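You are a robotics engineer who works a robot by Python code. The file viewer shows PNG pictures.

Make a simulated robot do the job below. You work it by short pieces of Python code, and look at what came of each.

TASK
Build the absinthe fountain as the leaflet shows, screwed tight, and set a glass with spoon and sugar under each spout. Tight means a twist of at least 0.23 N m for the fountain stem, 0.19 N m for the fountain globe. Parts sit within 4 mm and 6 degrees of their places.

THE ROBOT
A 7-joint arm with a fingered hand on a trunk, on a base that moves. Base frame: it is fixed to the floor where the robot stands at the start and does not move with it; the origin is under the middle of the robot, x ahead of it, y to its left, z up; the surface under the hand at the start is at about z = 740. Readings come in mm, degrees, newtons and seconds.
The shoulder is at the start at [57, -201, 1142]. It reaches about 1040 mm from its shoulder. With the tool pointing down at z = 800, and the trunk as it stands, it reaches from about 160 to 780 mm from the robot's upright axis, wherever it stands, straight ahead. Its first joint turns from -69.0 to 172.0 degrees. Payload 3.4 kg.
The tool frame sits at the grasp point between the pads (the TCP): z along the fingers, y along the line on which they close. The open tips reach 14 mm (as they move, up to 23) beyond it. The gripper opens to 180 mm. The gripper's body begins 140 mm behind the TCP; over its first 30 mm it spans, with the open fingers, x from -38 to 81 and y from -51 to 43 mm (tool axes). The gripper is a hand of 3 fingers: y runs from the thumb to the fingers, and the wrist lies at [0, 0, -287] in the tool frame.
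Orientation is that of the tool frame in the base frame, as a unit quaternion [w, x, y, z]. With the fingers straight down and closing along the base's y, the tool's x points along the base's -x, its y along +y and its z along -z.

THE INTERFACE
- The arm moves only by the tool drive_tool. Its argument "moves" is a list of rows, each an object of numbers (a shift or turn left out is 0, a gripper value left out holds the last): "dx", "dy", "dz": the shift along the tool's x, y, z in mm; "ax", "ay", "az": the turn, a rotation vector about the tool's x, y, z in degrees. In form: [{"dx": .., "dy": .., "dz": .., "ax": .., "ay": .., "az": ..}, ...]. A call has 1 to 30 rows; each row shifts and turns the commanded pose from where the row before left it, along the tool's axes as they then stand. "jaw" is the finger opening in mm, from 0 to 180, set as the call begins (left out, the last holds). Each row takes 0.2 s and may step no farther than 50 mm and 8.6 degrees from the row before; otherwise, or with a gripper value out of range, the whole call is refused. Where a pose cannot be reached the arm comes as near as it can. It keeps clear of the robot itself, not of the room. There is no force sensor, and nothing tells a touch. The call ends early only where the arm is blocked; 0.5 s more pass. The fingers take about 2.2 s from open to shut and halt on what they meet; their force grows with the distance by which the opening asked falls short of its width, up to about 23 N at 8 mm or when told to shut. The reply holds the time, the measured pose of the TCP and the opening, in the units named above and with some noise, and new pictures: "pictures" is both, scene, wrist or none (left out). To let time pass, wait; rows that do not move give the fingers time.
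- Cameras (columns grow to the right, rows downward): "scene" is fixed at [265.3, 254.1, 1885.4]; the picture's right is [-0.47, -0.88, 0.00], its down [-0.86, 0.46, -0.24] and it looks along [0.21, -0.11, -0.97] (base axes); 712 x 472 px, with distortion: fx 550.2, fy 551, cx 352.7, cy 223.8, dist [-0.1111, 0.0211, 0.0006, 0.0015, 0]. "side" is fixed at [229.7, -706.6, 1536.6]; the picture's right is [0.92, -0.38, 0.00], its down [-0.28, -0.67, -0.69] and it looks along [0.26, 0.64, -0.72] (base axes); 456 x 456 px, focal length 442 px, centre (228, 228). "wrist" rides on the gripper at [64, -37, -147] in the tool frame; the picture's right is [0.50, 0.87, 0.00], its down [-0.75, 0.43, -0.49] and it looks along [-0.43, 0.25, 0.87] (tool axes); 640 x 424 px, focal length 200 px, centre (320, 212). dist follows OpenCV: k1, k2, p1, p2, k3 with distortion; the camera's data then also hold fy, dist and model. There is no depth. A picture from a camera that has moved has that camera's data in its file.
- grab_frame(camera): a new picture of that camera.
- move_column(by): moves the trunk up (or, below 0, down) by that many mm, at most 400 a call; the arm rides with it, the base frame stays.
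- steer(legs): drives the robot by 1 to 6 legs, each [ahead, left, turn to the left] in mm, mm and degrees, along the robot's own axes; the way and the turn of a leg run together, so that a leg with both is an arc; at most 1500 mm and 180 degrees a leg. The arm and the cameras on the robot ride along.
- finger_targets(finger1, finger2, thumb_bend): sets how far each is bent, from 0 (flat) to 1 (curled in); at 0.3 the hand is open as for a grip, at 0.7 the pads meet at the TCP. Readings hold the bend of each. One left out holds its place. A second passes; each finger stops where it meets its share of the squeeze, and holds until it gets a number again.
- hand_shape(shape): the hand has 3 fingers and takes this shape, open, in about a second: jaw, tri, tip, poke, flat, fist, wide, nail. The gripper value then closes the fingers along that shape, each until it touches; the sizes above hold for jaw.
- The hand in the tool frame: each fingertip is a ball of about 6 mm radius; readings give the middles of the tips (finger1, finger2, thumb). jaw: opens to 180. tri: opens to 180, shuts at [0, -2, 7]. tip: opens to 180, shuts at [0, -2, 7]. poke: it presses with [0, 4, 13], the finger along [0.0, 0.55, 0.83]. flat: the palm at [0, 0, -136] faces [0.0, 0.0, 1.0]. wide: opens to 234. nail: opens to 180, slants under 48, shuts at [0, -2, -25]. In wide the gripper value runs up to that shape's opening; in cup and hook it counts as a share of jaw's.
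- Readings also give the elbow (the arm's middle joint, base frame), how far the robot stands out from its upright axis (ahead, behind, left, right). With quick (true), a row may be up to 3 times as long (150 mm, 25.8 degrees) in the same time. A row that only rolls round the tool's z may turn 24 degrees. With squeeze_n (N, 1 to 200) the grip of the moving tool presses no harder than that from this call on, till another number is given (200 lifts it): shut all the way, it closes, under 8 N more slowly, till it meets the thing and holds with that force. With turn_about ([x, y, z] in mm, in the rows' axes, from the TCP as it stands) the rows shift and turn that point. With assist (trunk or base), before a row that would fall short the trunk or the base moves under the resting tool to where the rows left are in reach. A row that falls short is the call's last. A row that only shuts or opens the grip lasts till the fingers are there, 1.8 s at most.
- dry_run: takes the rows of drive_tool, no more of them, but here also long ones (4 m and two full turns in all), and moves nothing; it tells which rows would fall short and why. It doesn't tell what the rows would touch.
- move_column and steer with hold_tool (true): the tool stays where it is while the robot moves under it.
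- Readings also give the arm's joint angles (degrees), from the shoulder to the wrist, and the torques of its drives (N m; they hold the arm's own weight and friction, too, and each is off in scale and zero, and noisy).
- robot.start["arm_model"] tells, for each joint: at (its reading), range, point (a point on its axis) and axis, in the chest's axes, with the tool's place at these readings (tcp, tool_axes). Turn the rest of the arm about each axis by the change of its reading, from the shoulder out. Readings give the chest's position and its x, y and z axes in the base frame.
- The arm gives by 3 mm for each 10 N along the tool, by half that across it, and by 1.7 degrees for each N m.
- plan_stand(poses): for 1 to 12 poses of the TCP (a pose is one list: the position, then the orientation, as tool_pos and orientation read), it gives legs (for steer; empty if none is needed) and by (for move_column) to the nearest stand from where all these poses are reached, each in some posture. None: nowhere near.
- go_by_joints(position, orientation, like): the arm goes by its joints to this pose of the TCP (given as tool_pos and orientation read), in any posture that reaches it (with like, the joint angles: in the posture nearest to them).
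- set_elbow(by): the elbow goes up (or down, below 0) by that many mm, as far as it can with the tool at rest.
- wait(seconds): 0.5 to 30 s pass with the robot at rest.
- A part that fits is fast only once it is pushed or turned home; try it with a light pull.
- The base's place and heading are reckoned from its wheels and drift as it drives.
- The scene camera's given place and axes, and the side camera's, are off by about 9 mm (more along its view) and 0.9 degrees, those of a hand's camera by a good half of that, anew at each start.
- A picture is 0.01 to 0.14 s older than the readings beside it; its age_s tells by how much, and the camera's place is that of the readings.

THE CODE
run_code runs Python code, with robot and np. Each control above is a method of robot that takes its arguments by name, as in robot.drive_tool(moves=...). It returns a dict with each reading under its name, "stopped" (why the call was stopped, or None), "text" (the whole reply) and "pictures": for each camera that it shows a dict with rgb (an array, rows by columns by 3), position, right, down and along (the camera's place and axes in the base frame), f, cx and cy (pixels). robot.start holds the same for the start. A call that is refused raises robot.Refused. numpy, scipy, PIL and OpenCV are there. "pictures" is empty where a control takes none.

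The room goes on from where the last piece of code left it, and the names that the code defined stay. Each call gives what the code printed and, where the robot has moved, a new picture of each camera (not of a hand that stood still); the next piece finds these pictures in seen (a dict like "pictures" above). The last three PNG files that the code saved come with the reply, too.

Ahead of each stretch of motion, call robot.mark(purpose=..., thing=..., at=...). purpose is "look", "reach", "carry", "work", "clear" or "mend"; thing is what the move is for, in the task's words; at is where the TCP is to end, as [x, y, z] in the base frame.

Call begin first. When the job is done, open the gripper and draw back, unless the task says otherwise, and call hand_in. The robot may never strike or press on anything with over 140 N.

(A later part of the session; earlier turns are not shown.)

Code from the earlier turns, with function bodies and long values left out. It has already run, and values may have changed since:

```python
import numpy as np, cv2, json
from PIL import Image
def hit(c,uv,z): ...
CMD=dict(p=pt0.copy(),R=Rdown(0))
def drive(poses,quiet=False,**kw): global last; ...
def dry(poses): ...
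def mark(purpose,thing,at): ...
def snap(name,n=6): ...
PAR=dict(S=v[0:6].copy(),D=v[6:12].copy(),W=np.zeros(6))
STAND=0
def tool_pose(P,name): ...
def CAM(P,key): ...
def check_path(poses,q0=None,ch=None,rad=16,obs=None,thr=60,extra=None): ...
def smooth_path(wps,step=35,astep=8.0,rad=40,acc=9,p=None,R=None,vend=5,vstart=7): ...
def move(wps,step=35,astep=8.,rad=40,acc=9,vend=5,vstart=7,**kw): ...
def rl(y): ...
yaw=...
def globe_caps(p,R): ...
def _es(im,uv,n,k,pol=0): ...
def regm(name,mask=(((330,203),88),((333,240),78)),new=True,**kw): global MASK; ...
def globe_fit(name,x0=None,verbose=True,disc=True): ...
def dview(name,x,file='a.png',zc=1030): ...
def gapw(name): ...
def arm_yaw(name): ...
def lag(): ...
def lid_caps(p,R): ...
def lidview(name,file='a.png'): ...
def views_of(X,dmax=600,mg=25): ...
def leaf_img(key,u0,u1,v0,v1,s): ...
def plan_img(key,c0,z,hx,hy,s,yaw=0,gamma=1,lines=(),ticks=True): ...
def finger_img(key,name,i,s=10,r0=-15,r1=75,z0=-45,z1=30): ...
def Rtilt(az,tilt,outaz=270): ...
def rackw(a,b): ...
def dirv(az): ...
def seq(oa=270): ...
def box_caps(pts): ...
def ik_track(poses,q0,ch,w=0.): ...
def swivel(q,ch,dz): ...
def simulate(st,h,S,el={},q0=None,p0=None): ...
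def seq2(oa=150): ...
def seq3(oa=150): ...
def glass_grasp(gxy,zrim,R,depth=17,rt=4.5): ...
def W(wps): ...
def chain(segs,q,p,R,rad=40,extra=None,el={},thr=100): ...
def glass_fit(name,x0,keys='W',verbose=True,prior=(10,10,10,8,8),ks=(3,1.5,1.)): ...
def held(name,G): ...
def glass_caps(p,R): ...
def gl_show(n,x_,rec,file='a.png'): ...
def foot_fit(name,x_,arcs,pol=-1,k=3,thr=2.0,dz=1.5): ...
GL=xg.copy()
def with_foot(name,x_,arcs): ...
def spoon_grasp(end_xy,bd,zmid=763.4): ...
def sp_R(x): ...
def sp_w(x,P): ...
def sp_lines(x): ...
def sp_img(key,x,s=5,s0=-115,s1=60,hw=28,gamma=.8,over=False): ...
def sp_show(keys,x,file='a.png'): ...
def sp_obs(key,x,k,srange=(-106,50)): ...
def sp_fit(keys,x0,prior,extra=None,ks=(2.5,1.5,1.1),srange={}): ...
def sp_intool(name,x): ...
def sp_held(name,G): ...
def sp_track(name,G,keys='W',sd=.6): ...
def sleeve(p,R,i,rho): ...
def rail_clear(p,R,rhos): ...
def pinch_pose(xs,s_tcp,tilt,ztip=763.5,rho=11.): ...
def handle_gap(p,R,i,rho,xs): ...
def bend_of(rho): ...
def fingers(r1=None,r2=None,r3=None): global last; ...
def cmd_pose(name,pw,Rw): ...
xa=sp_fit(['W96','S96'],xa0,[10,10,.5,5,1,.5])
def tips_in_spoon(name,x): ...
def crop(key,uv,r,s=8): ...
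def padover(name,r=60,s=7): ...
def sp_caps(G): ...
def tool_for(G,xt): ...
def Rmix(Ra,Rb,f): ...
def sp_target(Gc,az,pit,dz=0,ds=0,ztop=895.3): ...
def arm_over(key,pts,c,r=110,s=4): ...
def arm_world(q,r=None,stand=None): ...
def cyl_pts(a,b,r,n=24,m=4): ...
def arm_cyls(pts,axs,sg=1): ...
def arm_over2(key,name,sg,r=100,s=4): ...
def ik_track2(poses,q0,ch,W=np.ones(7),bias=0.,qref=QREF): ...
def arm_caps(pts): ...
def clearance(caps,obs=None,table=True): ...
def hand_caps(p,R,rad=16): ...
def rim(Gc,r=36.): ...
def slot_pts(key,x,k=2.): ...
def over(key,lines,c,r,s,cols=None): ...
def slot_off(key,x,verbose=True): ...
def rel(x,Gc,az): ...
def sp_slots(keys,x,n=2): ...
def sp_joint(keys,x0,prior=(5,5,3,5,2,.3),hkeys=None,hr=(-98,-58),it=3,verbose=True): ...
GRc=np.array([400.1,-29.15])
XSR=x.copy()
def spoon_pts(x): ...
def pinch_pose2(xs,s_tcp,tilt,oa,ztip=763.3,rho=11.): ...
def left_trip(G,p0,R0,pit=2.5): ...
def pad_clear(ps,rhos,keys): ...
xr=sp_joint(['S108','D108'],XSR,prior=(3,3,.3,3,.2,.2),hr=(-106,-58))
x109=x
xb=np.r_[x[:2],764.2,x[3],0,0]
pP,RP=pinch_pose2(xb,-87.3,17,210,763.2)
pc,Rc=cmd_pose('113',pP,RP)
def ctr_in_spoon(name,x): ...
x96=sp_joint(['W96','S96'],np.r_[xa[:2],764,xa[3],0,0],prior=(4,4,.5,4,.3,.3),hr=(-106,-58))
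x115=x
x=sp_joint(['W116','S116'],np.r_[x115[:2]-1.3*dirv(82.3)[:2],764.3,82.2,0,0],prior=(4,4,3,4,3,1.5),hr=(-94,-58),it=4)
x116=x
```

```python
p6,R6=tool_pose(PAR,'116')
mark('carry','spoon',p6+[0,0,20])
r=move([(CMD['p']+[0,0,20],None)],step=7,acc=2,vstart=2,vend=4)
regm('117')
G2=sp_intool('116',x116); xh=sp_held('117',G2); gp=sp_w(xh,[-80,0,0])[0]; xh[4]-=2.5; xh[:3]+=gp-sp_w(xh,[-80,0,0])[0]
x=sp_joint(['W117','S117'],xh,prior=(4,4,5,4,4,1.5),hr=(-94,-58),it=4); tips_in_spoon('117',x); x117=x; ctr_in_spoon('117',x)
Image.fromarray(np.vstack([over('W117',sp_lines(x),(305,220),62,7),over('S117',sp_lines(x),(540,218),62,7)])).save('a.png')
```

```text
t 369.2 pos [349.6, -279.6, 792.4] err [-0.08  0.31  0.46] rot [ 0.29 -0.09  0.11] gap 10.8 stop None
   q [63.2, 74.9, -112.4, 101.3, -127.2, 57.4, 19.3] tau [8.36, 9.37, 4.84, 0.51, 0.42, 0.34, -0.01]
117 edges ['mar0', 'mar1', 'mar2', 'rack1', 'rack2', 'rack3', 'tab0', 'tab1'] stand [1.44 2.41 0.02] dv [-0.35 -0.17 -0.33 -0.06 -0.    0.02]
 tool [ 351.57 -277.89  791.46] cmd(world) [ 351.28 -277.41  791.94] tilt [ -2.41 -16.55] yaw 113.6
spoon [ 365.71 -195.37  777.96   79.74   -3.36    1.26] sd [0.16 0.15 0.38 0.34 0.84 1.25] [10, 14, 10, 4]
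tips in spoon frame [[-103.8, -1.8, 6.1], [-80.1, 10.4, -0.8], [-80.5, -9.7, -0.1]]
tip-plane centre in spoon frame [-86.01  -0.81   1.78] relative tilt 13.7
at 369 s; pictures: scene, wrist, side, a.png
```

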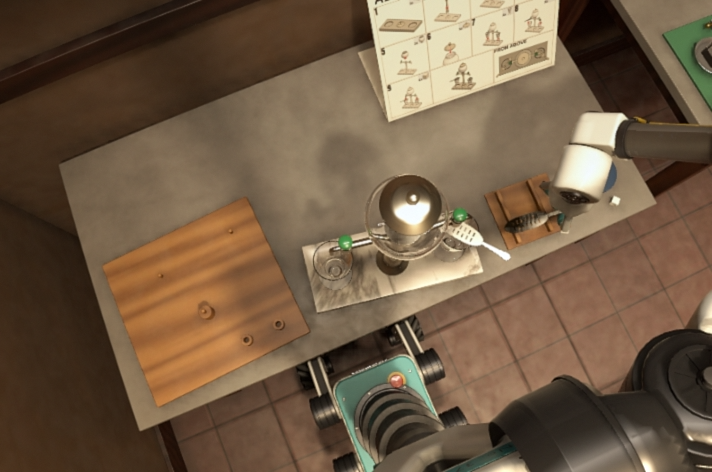

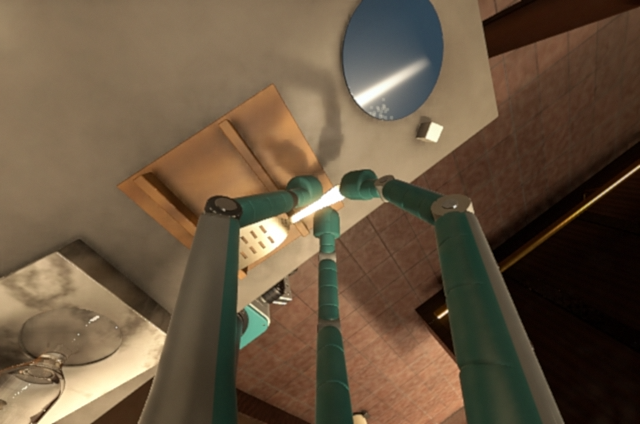

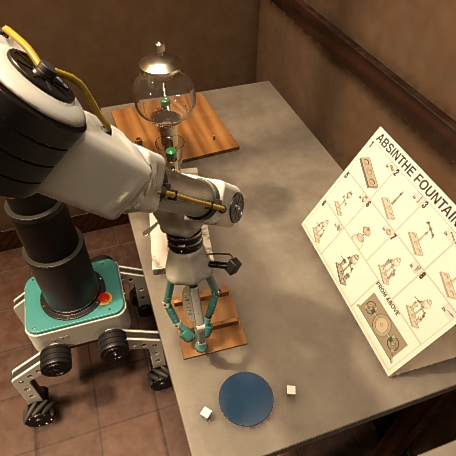

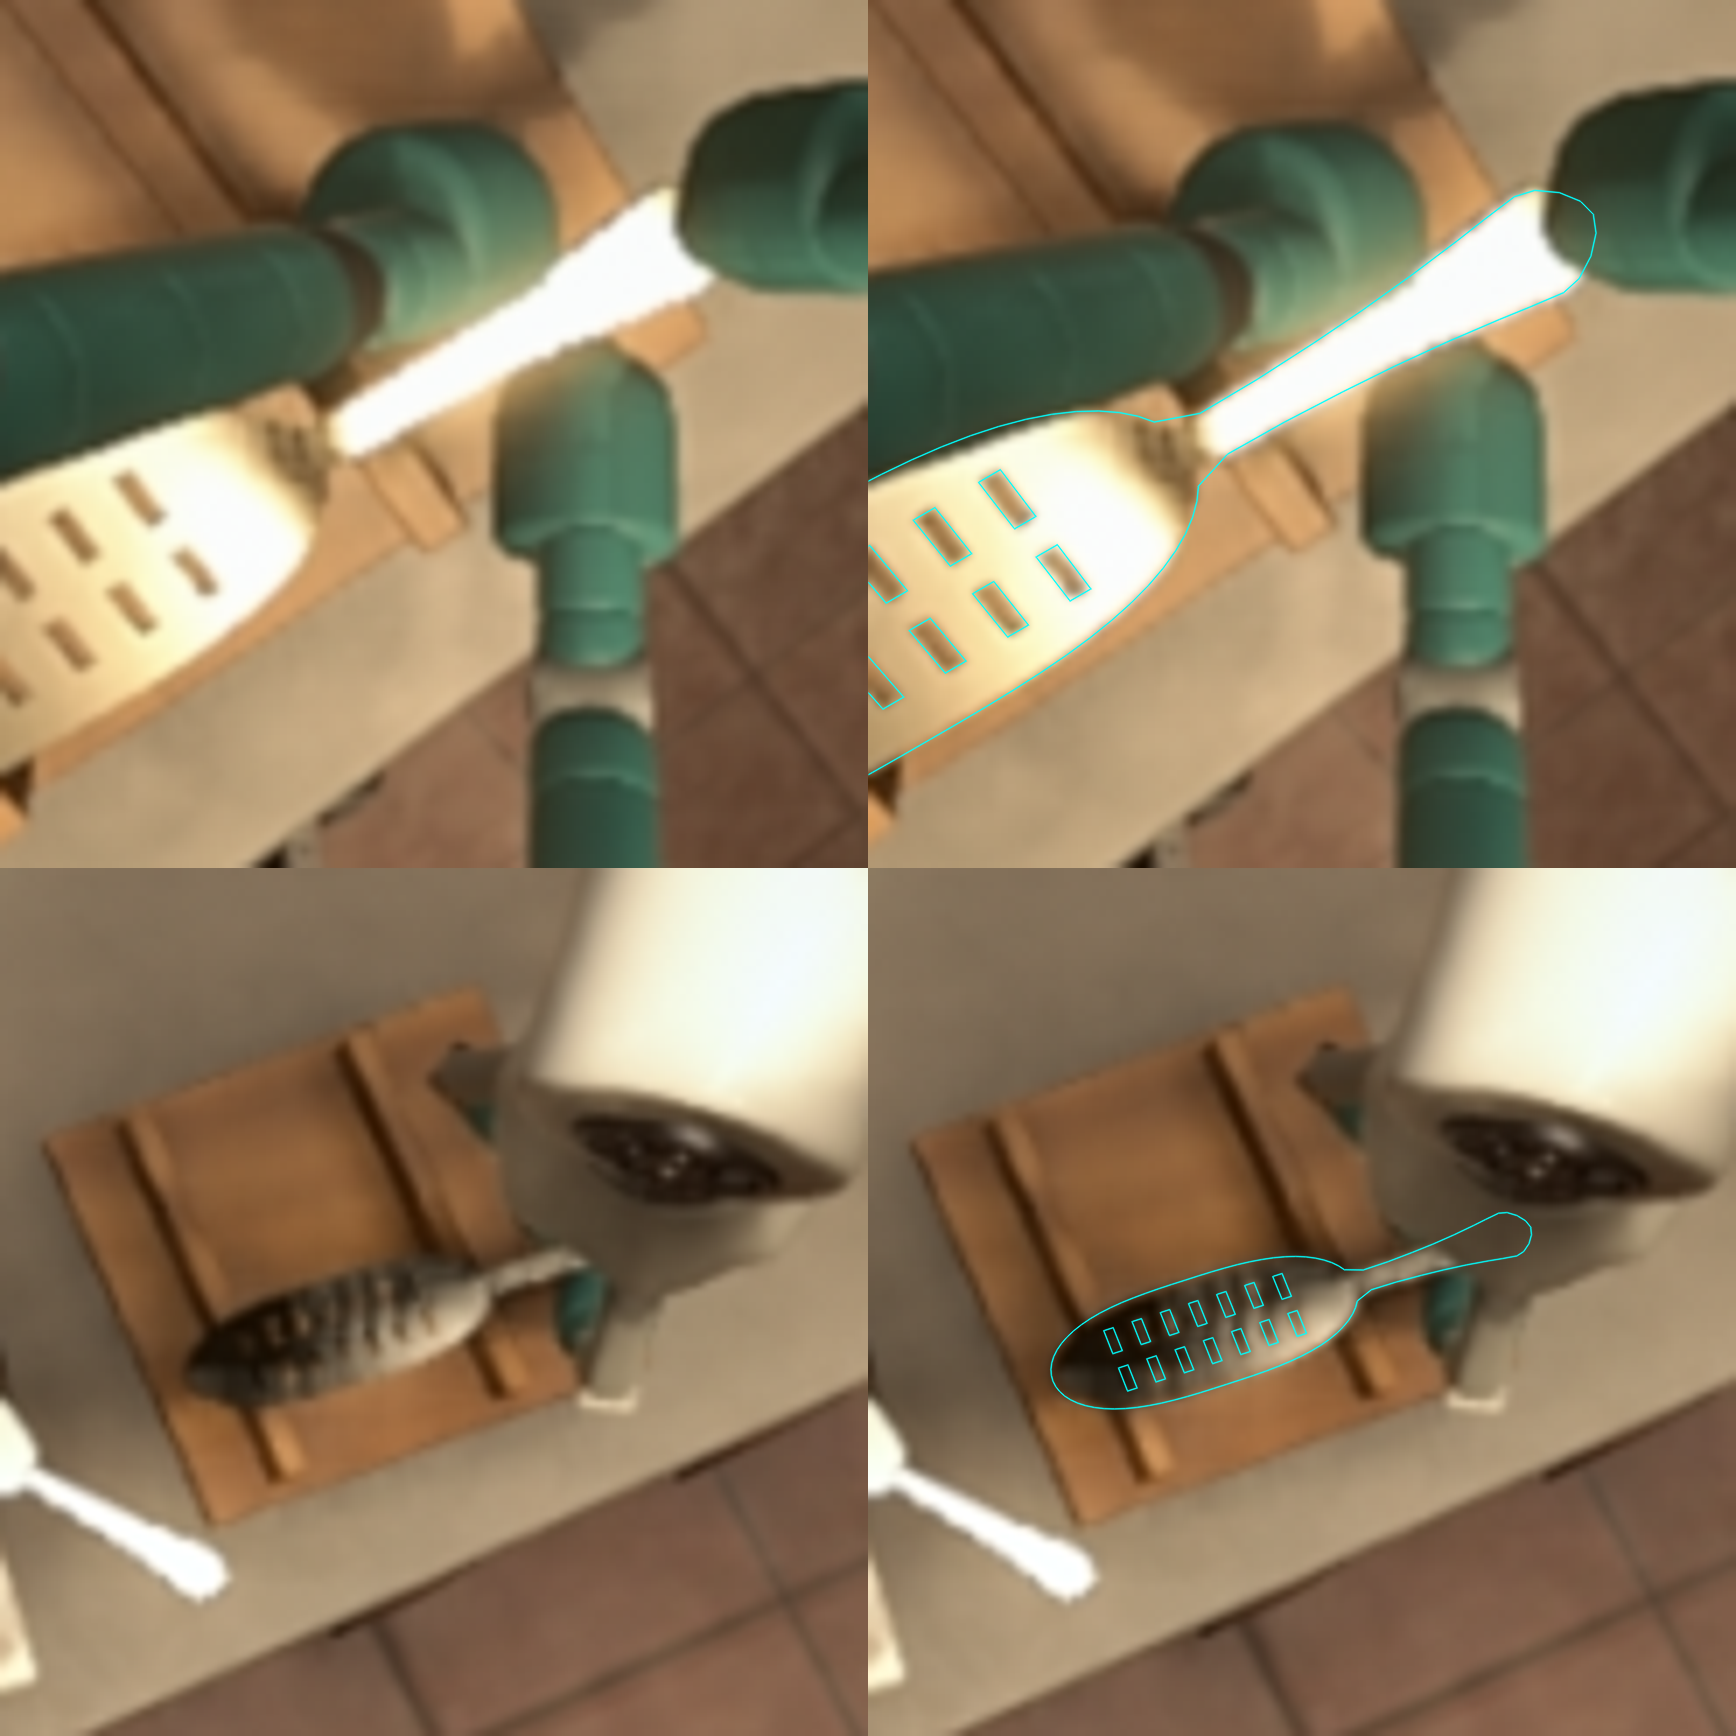

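```python
last=robot.wait(seconds=6)
regm('118')
x=sp_joint(['W118','S118'],x117,prior=(4,4,5,4,4,1.5),hr=(-94,-58),it=3); tips_in_spoon('118',x); x118=x; ctr_in_spoon('118',x)
a=slot_off('W117',x117); b=slot_off('W118',x117)
Image.fromarray(np.hstack([crop('W117',(305,220),62,7),crop('W118',(305,220),62,7)])).save('a.png')
```

```text
118 edges ['mar0', 'mar1', 'mar2', 'rack1', 'rack2', 'rack3', 'tab0', 'tab1'] stand [1.43 2.4  0.02] dv [-0.36 -0.22 -0.38 -0.06  0.    0.02]
 tool [ 351.41 -277.96  791.38] cmd(world) [ 351.27 -277.42  791.94] tilt [ -2.44 -16.57] yaw 113.6
spoon [ 365.74 -195.54  778.01   79.64   -3.47    1.53] sd [0.16 0.14 0.37 0.34 0.84 1.18] [10, 20, 10, 4]
tips in spoon frame [[-103.8, -1.7, 5.8], [-80.1, 10.5, -1.2], [-80.4, -9.6, -0.3]]
tip-plane centre in spoon frame [-85.95  -0.76   1.49] relative tilt 13.7
W117 slots 5 mean offset (along, across) [0.01 0.01] at s -19.8 [[-27.0, 0.0, 0.0], [-27.0, -0.1, 0.0], [-18.0, -0.0, -0.1], [-18.0, 0.0, 0.0], [-9.0, 0.0, 0.0]]
W118 slots 5 mean offset (along, across) [-0.17  0.08] at s -19.8 [[-27.0, -0.1, 0.1], [-27.0, -0.2, 0.1], [-18.0, -0.2, -0.0], [-18.0, -0.1, 0.1], [-9.0, -0.2, 0.1]]
at 375 s; pictures: scene, wrist, side, a.png
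```

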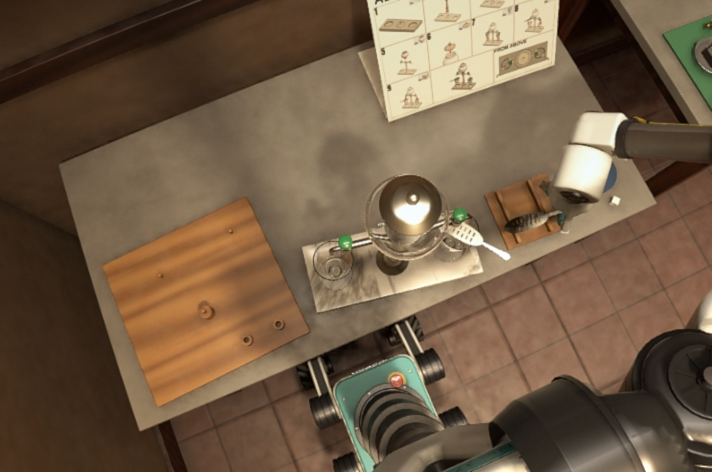

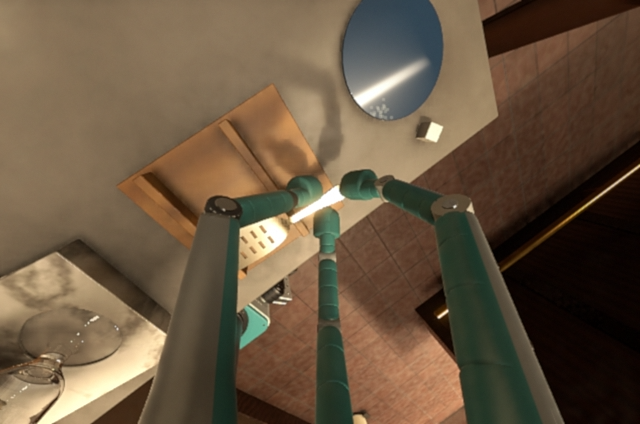

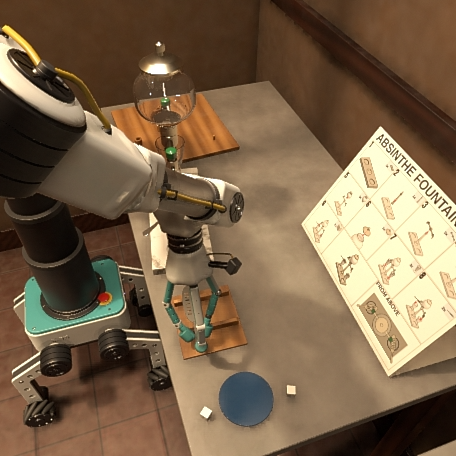

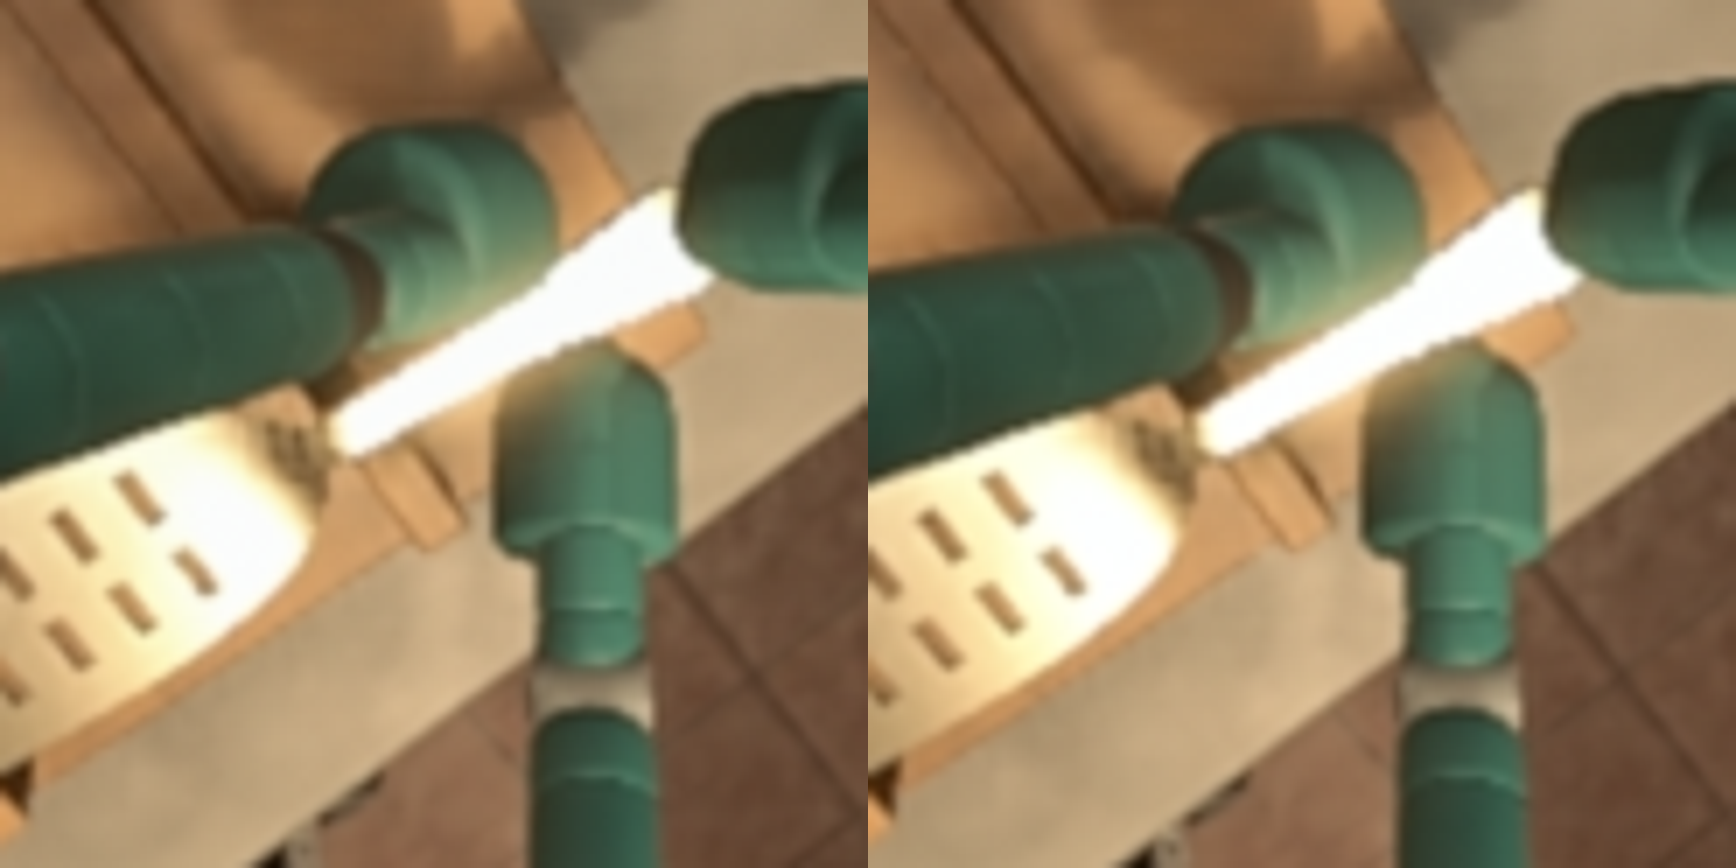

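```python
xm=(x117+x118)/2; xm[5]=.8; G2=sp_intool('118',xm); p8,R8=tool_pose(PAR,'118')
def Rsp(G,yaw,pit=0): return sp_R([0,0,0,yaw,pit,0])@G[1].T
pA,RA=tool_for(G2,sp_target(GL,-58.6,.5,13,-6)); pT,RT=tool_for(G2,sp_target(GL,-58.6,.5))
s1=[(p8+[8,0,40],Rsp(G2,81,-2)),(p8+[70,5,105],Rsp(G2,90,0)),(np.r_[520,-250,925],Rsp(G2,110)),(np.r_[620,-170,942],Rsp(G2,135)),(np.r_[662,-60,945],Rsp(G2,160))]
s2=[(np.r_[672,60,945],Rsp(G2,182)),(np.r_[658,190,942],Rsp(G2,208)),(np.r_[598,300,935],Rsp(G2,235))]
s3=[(np.r_[510,345,928],Rsp(G2,263)),(np.r_[430,325,922],Rsp(G2,288,.5)),(pA,RA)]
for e in (0,60,130):
    print('elbow +',e); chain([s1,s2,s3,[(pT,RT)]],last['joint angles'],CMD['p'],CMD['R'],rad=16,extra=sp_caps(G2),el={1:e} if e else {},thr=80)
ps=smooth_path(W(s1),step=26,astep=5,rad=40,acc=4,vend=4,vstart=4); print(len(ps)); d=dry(ps)
```

```text
elbow + 0
n 17 max ik err 0.0 end q [  78.   50.  -99.   89. -109.   64.  -62.] elbow [ 346. -268. 1350.] min elbow z 1343
{'marble': (67, 'spoon', 0), 'rack': (16, 'spoon', 0), 'gR': (72, 'spoon', 5), 'table': (40, 'spoon', 0)}
n 15 max ik err 0.0 end q [  76.   17. -101.   86. -104.   61. -110.] elbow [ 460.  -88. 1316.] min elbow z 1316
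{'arm': (69, 'spoon', 13), 'gL': (41, 'spoon', 13)}
n 12 max ik err 0.0 end q [  77.   21. -110.  105.  -99.   61. -164.] elbow [ 451. -112. 1315.] min elbow z 1308
{'stem': (78, 'spoon', 11), 'arm': (27, 'C:hand', 11), 'globe': (39, 'fore', 11), 'taps': (30, 'C:hand', 11), 'gL': (13, 'spoon', 11)}
n 3 max ik err 0.0 end q [  76.   21. -111.  104. -100.   60. -165.] elbow [ 449. -114. 1309.] min elbow z 1309
{'stem': (74, 'spoon', 2), 'arm': (17, 'C:hand', 2), 'globe': (29, 'fore', 2), 'taps': (18, 'C:hand', 2), 'gL': (0, 'spoon', 2)}
elbow + 60
n 17 max ik err 0.0 end q [  78.   50.  -99.   89. -109.   64.  -62.] elbow [ 346. -268. 1350.] min elbow z 1343
{'marble': (67, 'spoon', 0), 'rack': (16, 'spoon', 0), 'gR': (72, 'spoon', 5), 'table': (40, 'spoon', 0)}
n 15 max ik err 0.0 end q [  86.   14. -115.   85.  -94.   51. -108.] elbow [ 476.  -69. 1372.] min elbow z 1372
{'arm': (69, 'spoon', 13), 'gL': (41, 'spoon', 13)}
n 12 max ik err 0.0 end q [  86.   16. -121.  105.  -93.   51. -162.] elbow [ 470.  -88. 1366.] min elbow z 1363
{'stem': (78, 'spoon', 11), 'arm': (27, 'C:hand', 11), 'globe': (51, 'C:hand', 11), 'taps': (30, 'C:hand', 11), 'gL': (13, 'spoon', 11)}
n 3 max ik err 0.0 end q [  85.   17. -122.  103.  -93.   50. -163.] elbow [ 468.  -90. 1359.] min elbow z 1359
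{'stem': (74, 'spoon', 2), 'arm': (17, 'C:hand', 2), 'globe': (46, 'fore', 2), 'taps': (18, 'C:hand', 2), 'gL': (0, 'spoon', 2)}
elbow + 130
n 17 max ik err 0.0 end q [  78.   50.  -99.   89. -109.   64.  -62.] elbow [ 346. -268. 1350.] min elbow z 1343
{'marble': (67, 'spoon', 0), 'rack': (16, 'spoon', 0), 'gR': (72, 'spoon', 5), 'table': (40, 'spoon', 0)}
n 15 max ik err 0.0 end q [  94.    9. -127.   86.  -84.   41. -109.] elbow [ 484.  -42. 1420.] min elbow z 1420
{'arm': (69, 'spoon', 13), 'gL': (41, 'spoon', 13)}
n 12 max ik err 0.0 end q [  93.   12. -129.  105.  -86.   42. -162.] elbow [ 480.  -61. 1408.] min elbow z 1407
{'stem': (78, 'spoon', 11), 'arm': (27, 'C:hand', 11), 'globe': (51, 'C:hand', 11), 'taps': (30, 'C:hand', 11), 'gL': (13, 'spoon', 11)}
n 3 max ik err 0.0 end q [  91.   12. -130.  103.  -87.   41. -163.] elbow [ 479.  -62. 1400.] min elbow z 1400
{'stem': (74, 'spoon', 2), 'arm': (17, 'C:hand', 2), 'globe': (46, 'C:hand', 2), 'taps': (18, 'C:hand', 2), 'gL': (0, 'spoon', 2)}
25
every row is in reach
fingertips at the last pose, as now bent (base frame): [[680.0, -68.0, 943.0], [654.0, -71.0, 936.0], [661.0, -52.0, 937.0]]
at 375 s; pictures: scene, wrist, side
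```

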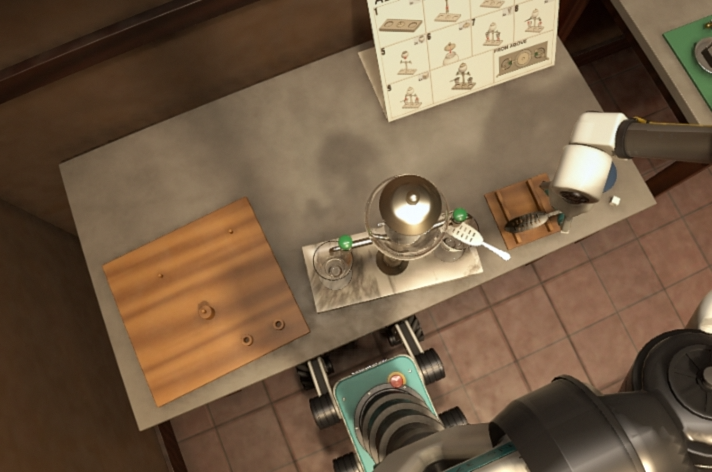

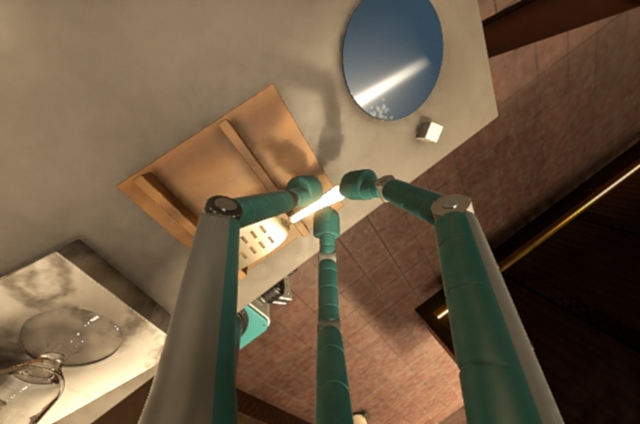

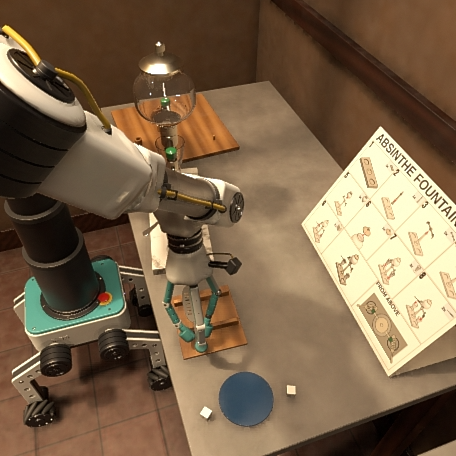

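```python
mark('carry','spoon',pT)
r=drive(ps); print(r['elbow'])
snap('119')['stand']=STAND
Image.fromarray(np.hstack([crop('W118',(305,220),62,7),crop('W119',(305,220),62,7)])).save('a.png')
for e in (-70,0):
    print('elbow',e); chain([s2,s3],last['joint angles'],CMD['p'],CMD['R'],rad=16,extra=sp_caps(G2),el={0:e} if e else {},thr=110)
```

```text
t 380.6 pos [661.1, -63.4, 946.4] err [ 0.62 -0.81  1.4 ] rot [ 0.08  0.25 -0.05] gap 9.9 stop None
   q [82.1, 49.5, -104.3, 89.9, -107.6, 61.9, -60.6] tau [17.05, 2.15, 8.24, 0.02, 0.37, -0.13, 0.17]
[353.0, -265.4, 1367.2]
elbow -70
n 15 max ik err 0.0 end q [  66.   19.  -86.   87. -114.   71. -114.] elbow [ 438.  -93. 1260.] min elbow z 1260
{'stem': (97, 'spoon', 6), 'arm': (69, 'spoon', 13), 'globe': (57, 'fore0', 14), 'taps': (85, 'spoon', 12), 'gL': (41, 'spoon', 13), 'gR': (109, 'spoon', 0), 'spR': (102, 'spoon', 1)}
n 12 max ik err 0.0 end q [  66.   24.  -98.  105. -106.   71. -166.] elbow [ 426. -125. 1262.] min elbow z 1253
{'stem': (78, 'spoon', 11), 'arm': (27, 'C:hand', 11), 'globe': (18, 'fore', 11), 'taps': (30, 'C:hand', 11), 'gL': (13, 'spoon', 11)}
elbow 0
n 15 max ik err 0.0 end q [  79.   17. -104.   86. -102.   59. -110.] elbow [ 465.  -85. 1330.] min elbow z 1330
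{'stem': (97, 'spoon', 6), 'arm': (69, 'spoon', 13), 'globe': (90, 'C:wrist', 6), 'taps': (85, 'spoon', 12), 'gL': (41, 'spoon', 13), 'gR': (109, 'spoon', 0), 'spR': (102, 'spoon', 1)}
n 12 max ik err 0.0 end q [  79.   20. -113.  105.  -98.   58. -163.] elbow [ 457. -106. 1328.] min elbow z 1322
{'stem': (78, 'spoon', 11), 'arm': (27, 'C:hand', 11), 'globe': (44, 'fore', 11), 'taps': (30, 'C:hand', 11), 'gL': (13, 'spoon', 11)}
at 381 s; pictures: scene, wrist, side, a.png
```

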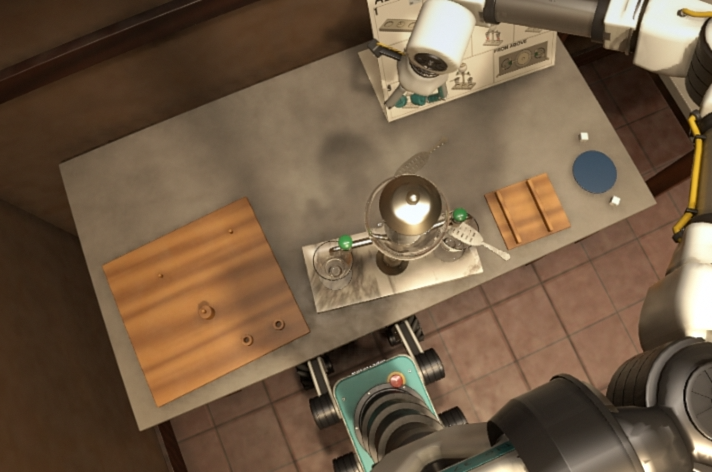

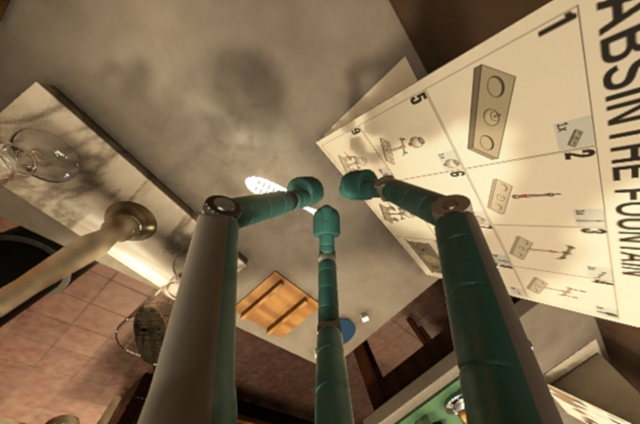

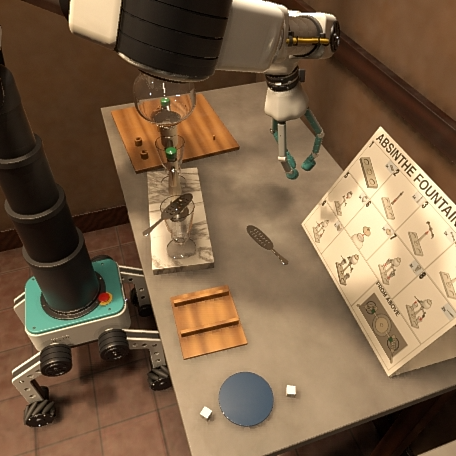

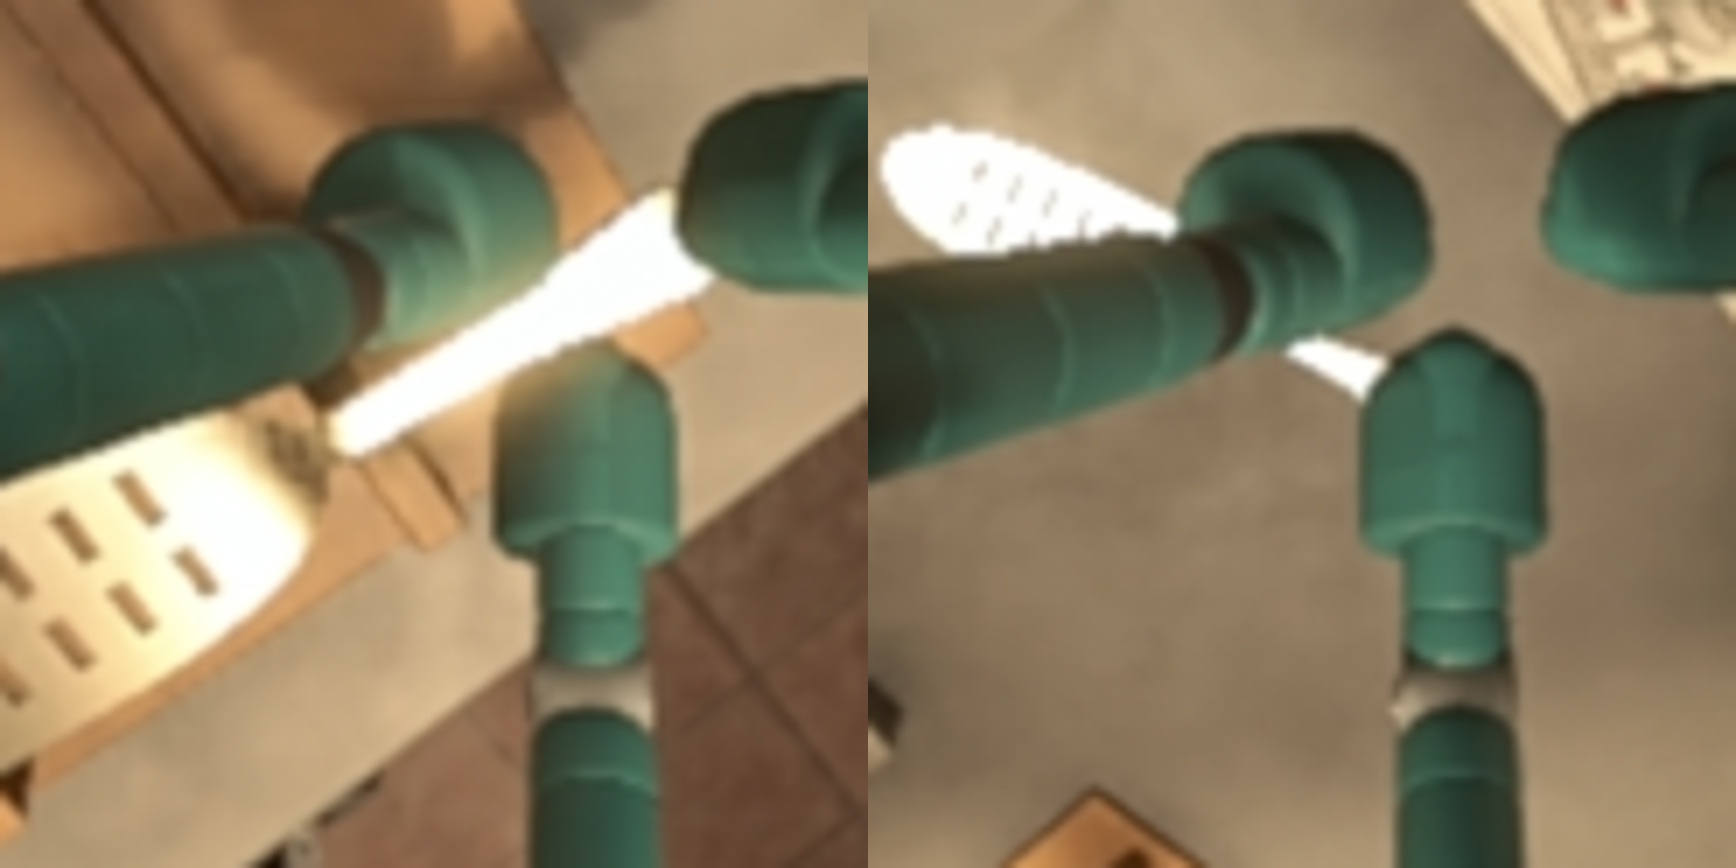

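```python
regm('119',new=False)
a=hit(CAM(PAR,'D119'),np.array([[260,237.]]),742.2); b=hit(CAM(PAR,'D119'),np.array([[286,263.]]),742.2); print(a,b)
a=np.ravel(a); b=np.ravel(b); yaw=np.degrees(np.arctan2(*(a-b)[[1,0]]))
x=sp_fit(['D119','W119','S119'],np.r_[a[:2],742.2,yaw,0,0],[8,8,.3,8,.2,.2],ks=(4,2.5,1.5,1.1))
x=sp_joint(['D119','W119','S119'],x,prior=(3,3,1,3,1,1),hr=(-106,50)); xf=x
Image.fromarray(np.vstack([over('D119',sp_lines(x),(268,245),35,10),over('S119',sp_lines(x),(420,160),35,10),over('W119',sp_lines(x),(280,195),50,7)])).save('a.png')
xr=sp_joint(['S119','D119'],XSR,prior=(3,3,.3,3,.2,.2),hr=(-106,-58)); rel(xr,GRc,31.4)
```

```text
119 edges ['mar0', 'mar2', 'mar3', 'rack0', 'rack1', 'rack3', 'tab0', 'tab1', 'tab2'] stand [1.4  2.4  0.02] dv [-0.22  0.04  0.44 -0.02 -0.    0.08]
 tool [662.37 -61.27 946.71] cmd(world) [661.99 -59.99 945.  ] tilt [12.85 -3.36] yaw -166.7
Traceback (most recent call last):
  File "code223", line 2, in <module>
    a=hit(CAM(PAR,'D119'),np.array([[260,237.]]),742.2); b=hit(CAM(PAR,'D119'),np.array([[286,263.]]),742.2); print(a,b)
  File "code5", line 22, in hit
    v=ray(c,uv); return c['t']+v*(z-c['t'][2])/v[2]
  File "code5", line 16, in ray
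    xd=(uv[0]-c['cx'])/c['fx']; yd=(uv[1]-c['cy'])/c['fy']; x,y=xd,yd; k1,k2,p1,p2,k3=c['dist']
                                    ~~^^^
IndexError: index 1 is out of bounds for axis 0 with size 1
at 381 s; pictures: none, as the robot has not moved
```

```python
a=hit(CAM(PAR,'D119'),(260,237.),742.2); b=hit(CAM(PAR,'D119'),(286,263.),742.2); print(a,b)
yaw=np.degrees(np.arctan2(*(a-b)[[1,0]]))
x=sp_fit(['D119','W119','S119'],np.r_[a[:2],742.2,yaw,0,0],[8,8,.3,8,.2,.2],ks=(4,2.5,1.5,1.1))
x=sp_joint(['D119','W119','S119'],x,prior=(3,3,1,3,1,1),hr=(-106,50)); xf=x
Image.fromarray(np.vstack([over('D119',sp_lines(x),(268,245),35,10),over('S119',sp_lines(x),(420,160),35,10),over('W119',sp_lines(x),(280,195),50,7)])).save('a.png')
xr=sp_joint(['S119','D119'],XSR,prior=(3,3,.3,3,.2,.2),hr=(-106,-58)); rel(xr,GRc,31.4)
```

```text
[593.85 -53.27 742.2 ] [ 613.95 -151.3   742.2 ]
spoon [593.02 -52.68 741.69 102.61   0.02   0.  ] sd [0.12 0.19 0.28 0.2  0.18 0.2 ] [('D119', 90, 0.09), ('W119', 39, 0.22), ('S119', 47, 0.09)]
spoon [593.14 -52.94 741.55 102.83   0.16   0.17] sd [0.12 0.14 0.23 0.25 0.4  0.81] [26, 8, 20, 90, 39, 49]
spoon [400.26 -29.11 894.97  32.08  -0.14   0.01] sd [0.17 0.2  0.2  0.23 0.18 0.2 ] [14, 16, 21, 21]
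off the place: along 0.2 across -0.0 yaw 0.7
at 381 s; pictures: none, as the robot has not moved
```

```python
Image.fromarray(np.vstack([over('D119',sp_lines(xf),(268,245),35,10),over('S119',sp_lines(xf),(420,160),35,10)])).save('c.png')
Image.fromarray(np.hstack([crop('D119',(298,150),36,12),crop('W119',(332,200),36,12)])).save('b.png')
print(robot.start.keys())
```

```text
dict_keys(['stopped', 'text', 'clock', 'tool_pos', 'orientation', 'finger_gap', 'shape', 'bend', 'fingertips', 'joint angles', 'joint torques', 'elbow', 'trunk travel left (down, up)', 'robot x, y, heading', 'stands out', 'chest position', 'chest axes', 'pictures', 'arm_model'])
at 381 s; pictures: c.png, b.png
```

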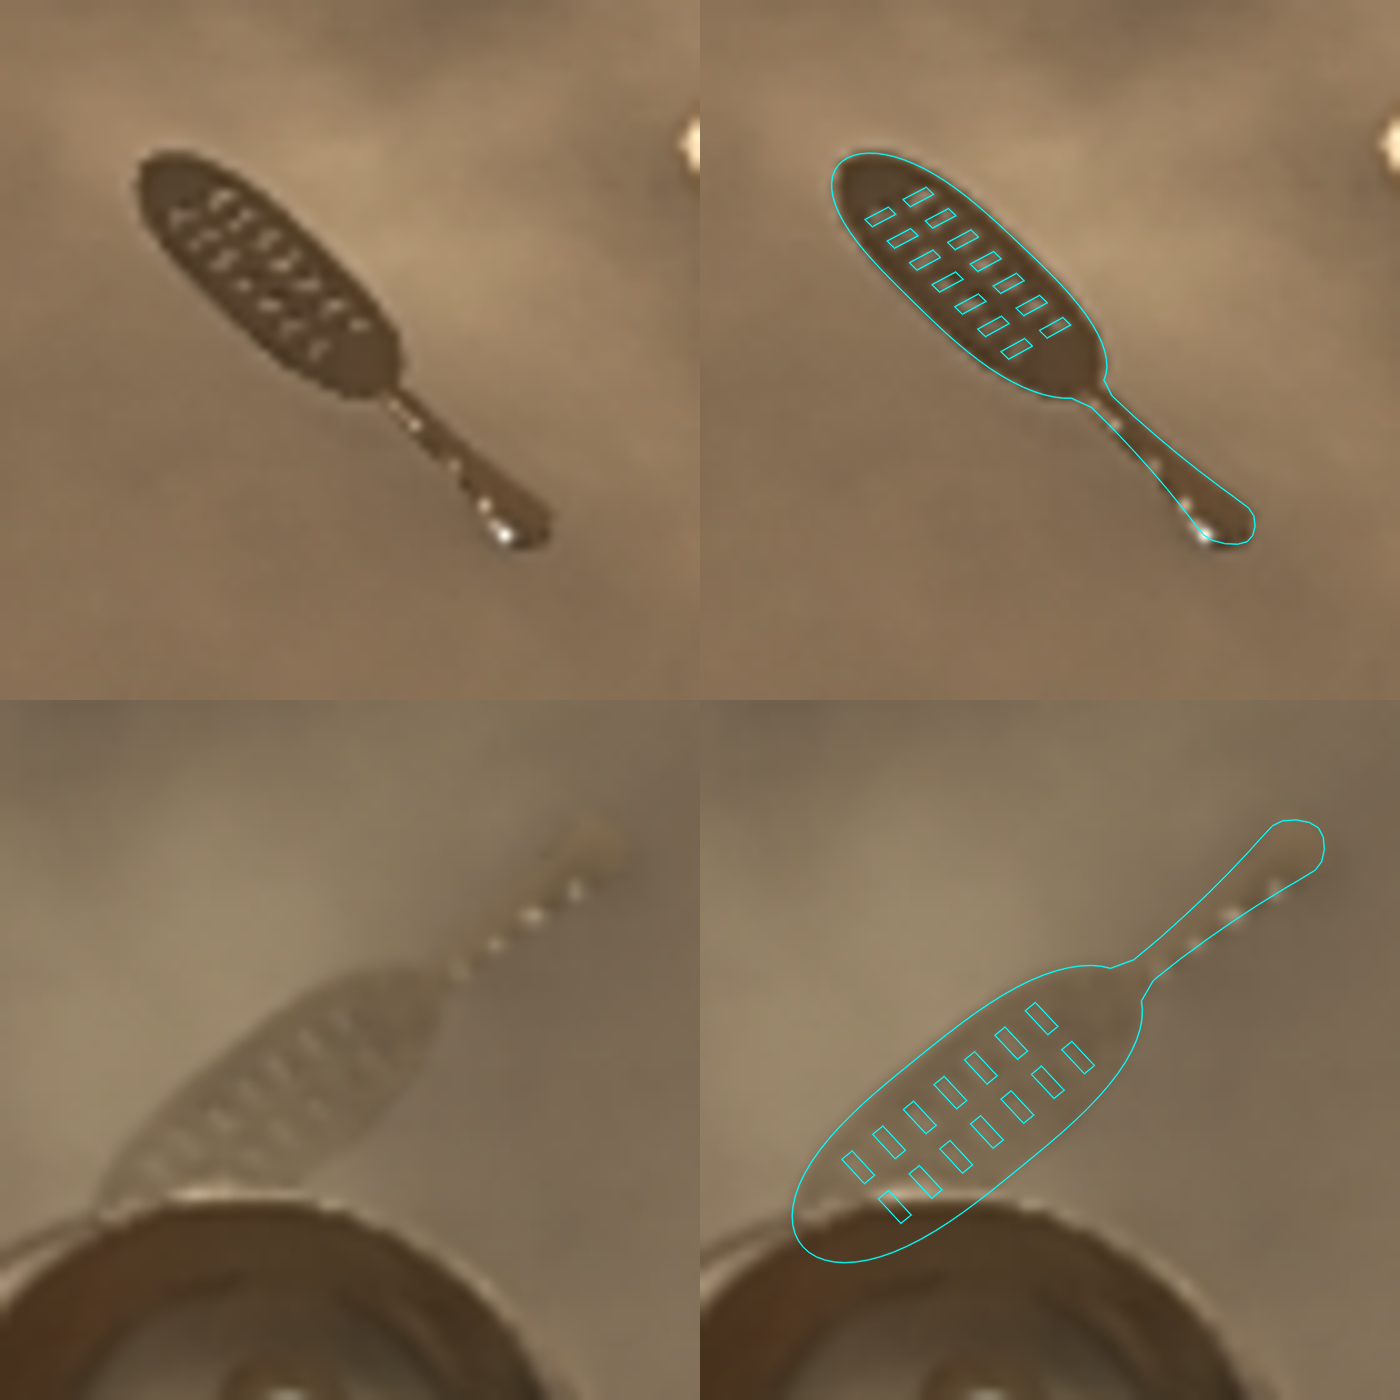

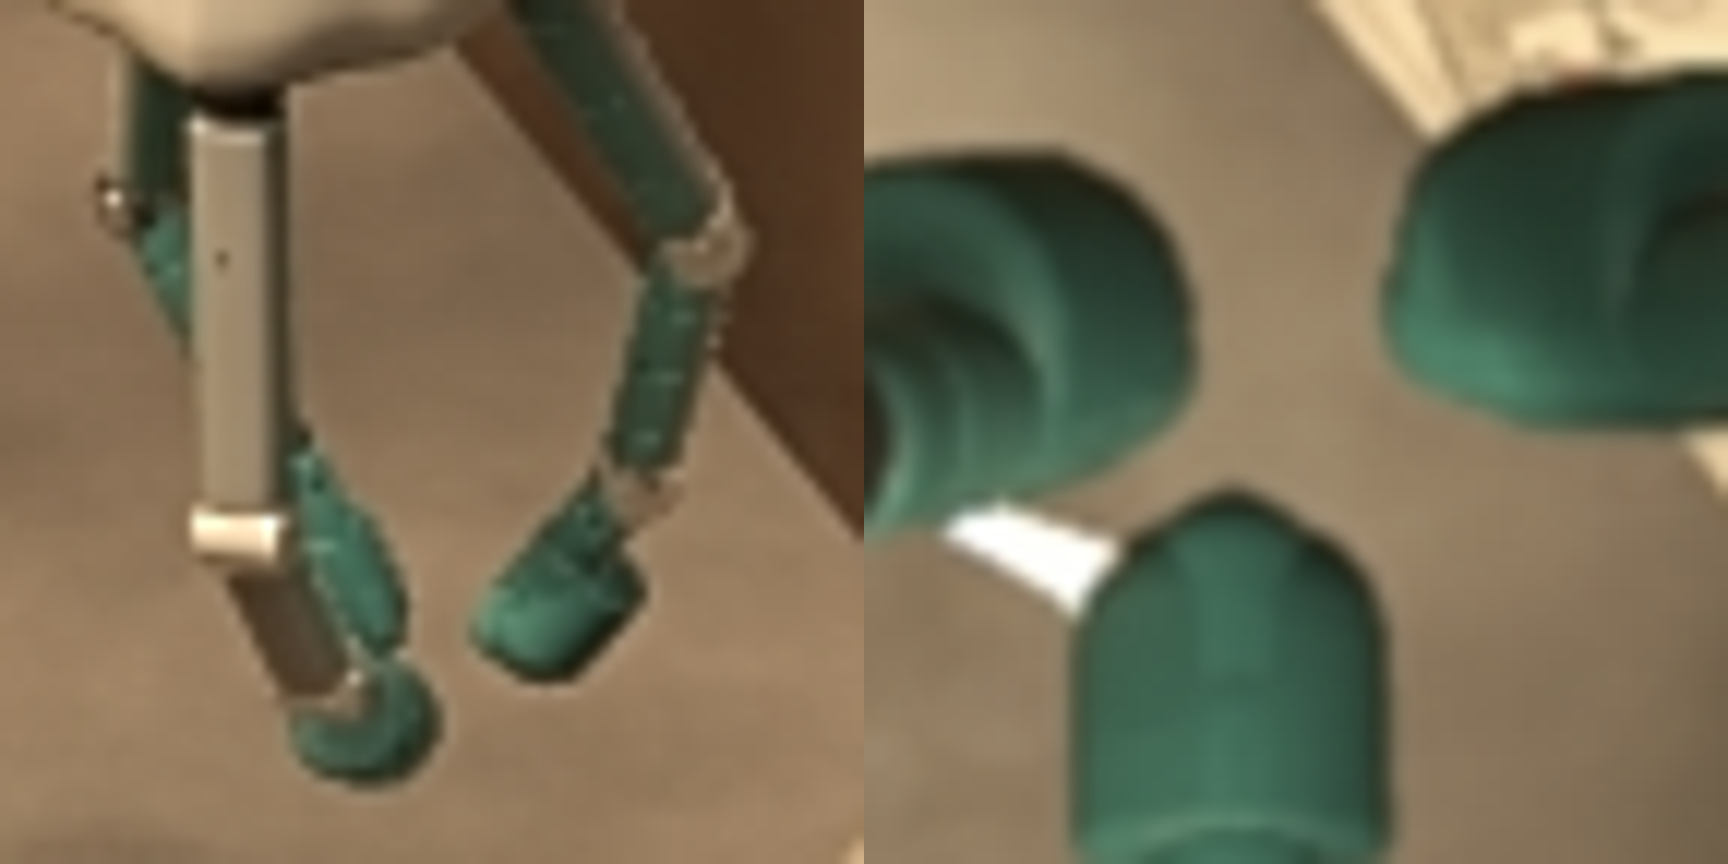

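```python
print({k:np.round(v,1) for k,v in PAR.items() if k.startswith(('tab','brd','mar','rack','sug'))})
xf=np.r_[xf[:2],741.7,xf[3],0,0]
Rn=Rtilt(xf[3],0,180); pn=np.r_[sp_w(xf,[-60,0,0])[0][:2],800]
check_path([(CMD['p'],CMD['R'])],rad=96,thr=90)
ps=smooth_path(W([(pn+[10,5,70],Rmix(tool_pose(PAR,'119')[1],Rn,.75)),(pn,Rn)]),step=25,astep=7.5,rad=30,acc=6,vend=4,vstart=6); tr=check_path(ps,rad=96,thr=90); tr=check_path(ps,rad=30,thr=90); print(pn)
```

```text
{'mar': array([427.6,  86.5, -13.6, 139.1, 349.3, 761.9]), 'brd': array([535.8, 469.7,  -0.7, 319.3, 339.9, 753.1]), 'rack': array([ 389. , -225.4,   -7.3,  129.6,  149.9,  745.6]), 'tab': array([ 619.7,   77.6,   -4. ,  618. , 1199.3,  739.6]), 'sug1': array([ 475.2, -429.3,  755.8]), 'sug2': array([ 317.5, -407.9,  756.3])}
n 1 max ik err 0.0 end q [  82.   49. -104.   89. -107.   61.  -61.] elbow [ 351. -265. 1365.] min elbow z 1365
{'leaf': (55, 'pad', 0)}
n 16 max ik err 0.0 end q [  66.   46. -102.   68.  -96.   56.    8.] elbow [ 342. -249. 1287.] min elbow z 1287
{'leaf': (14, 'pad', 15), 'marble': (66, 'pad', 15), 'gR': (80, 'pad', 10), 'spR': (86, 'pad', 10), 'table': (46, 'tip', 15)}
n 16 max ik err 0.0 end q [  66.   46. -102.   68.  -96.   56.    8.] elbow [ 342. -249. 1287.] min elbow z 1287
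{'leaf': (66, 'fing', 15), 'table': (46, 'tip', 15)}
[ 606.47 -111.44  800.  ]
at 381 s; pictures: none, as the robot has not moved
```

```python
mark('mend','spoon',pn)
r=robot.hand_shape(shape='nail'); last=r; print(r['fingertips'],r['bend'],r['finger_gap'],r['tool_pos'])
r=drive(ps,jaw=44,squeeze_n=200); print(r['text'])
regm('120')
Image.fromarray(np.hstack([crop('D120',(275,225),54,8),crop('W120',(330,215),108,4)])).save('a.png')
```

```text
[[82.1, 47.9, 8.5], [-81.8, 47.2, 8.1], [0.6, -93.6, 7.9]] [0.31, 0.31, 0.3] 178.0 [660.9, -63.3, 945.9]
t 385.2 pos [605.6, -114.8, 801.0] err [ 0.66 -0.78  1.  ] rot [-0.09  0.07 -0.15] gap 43.6 stop None
   q [64.3, 46.9, -99.1, 69.6, -98.6, 58.1, 9.2] tau [16.09, 5.72, 6.49, 0.38, 0.69, 0.02, 0.03]
clock: 385.2
tool_pos: [605.6, -114.8, 801.0]
orientation: [0.001, 0.781, -0.625, 0.0]
finger_gap: 43.6
shape: nail
bend: [0.65, 0.65, 0.48]
fingertips: [[25.2, 14.2, -25.3], [-24.4, 14.0, -25.5], [0.6, -27.3, -25.0]]
joint angles: [64.3, 46.9, -99.1, 69.6, -98.6, 58.1, 9.2]
joint torques: [16.09, 5.72, 6.49, 0.38, 0.69, 0.02, 0.03]
elbow: [336.8, -247.6, 1285.2]
joints allow a turn about the tool's z of: [160.0, -180.0]
trunk travel left (down, up): [-519.0, 23.0]
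robot x, y, heading: [103.7, 233.8, -5.1]
stands out: [628.0, 287.0, 271.0, 539.0]
chest position: [107.4, 226.1, 1412.9]
chest axes: [[0.9962, -0.0868, -0.0033], [0.0868, 0.9962, 0.0049], [0.0029, -0.0052, 1.0]]
120 edges ['mar0', 'mar1', 'mar2', 'mar3', 'brd0', 'brd1', 'rack0', 'rack1', 'rack2', 'rack3', 'tab0', 'tab3'] stand [1.38 2.39 0.02] dv [-0.26  0.36 -0.33  0.05 -0.05  0.09]
 tool [ 607.13 -111.93  800.62] cmd(world) [ 606.46 -111.42  800.  ] tilt [-0.05 -0.15] yaw 102.7
at 385 s; pictures: scene, wrist, side, a.png
```

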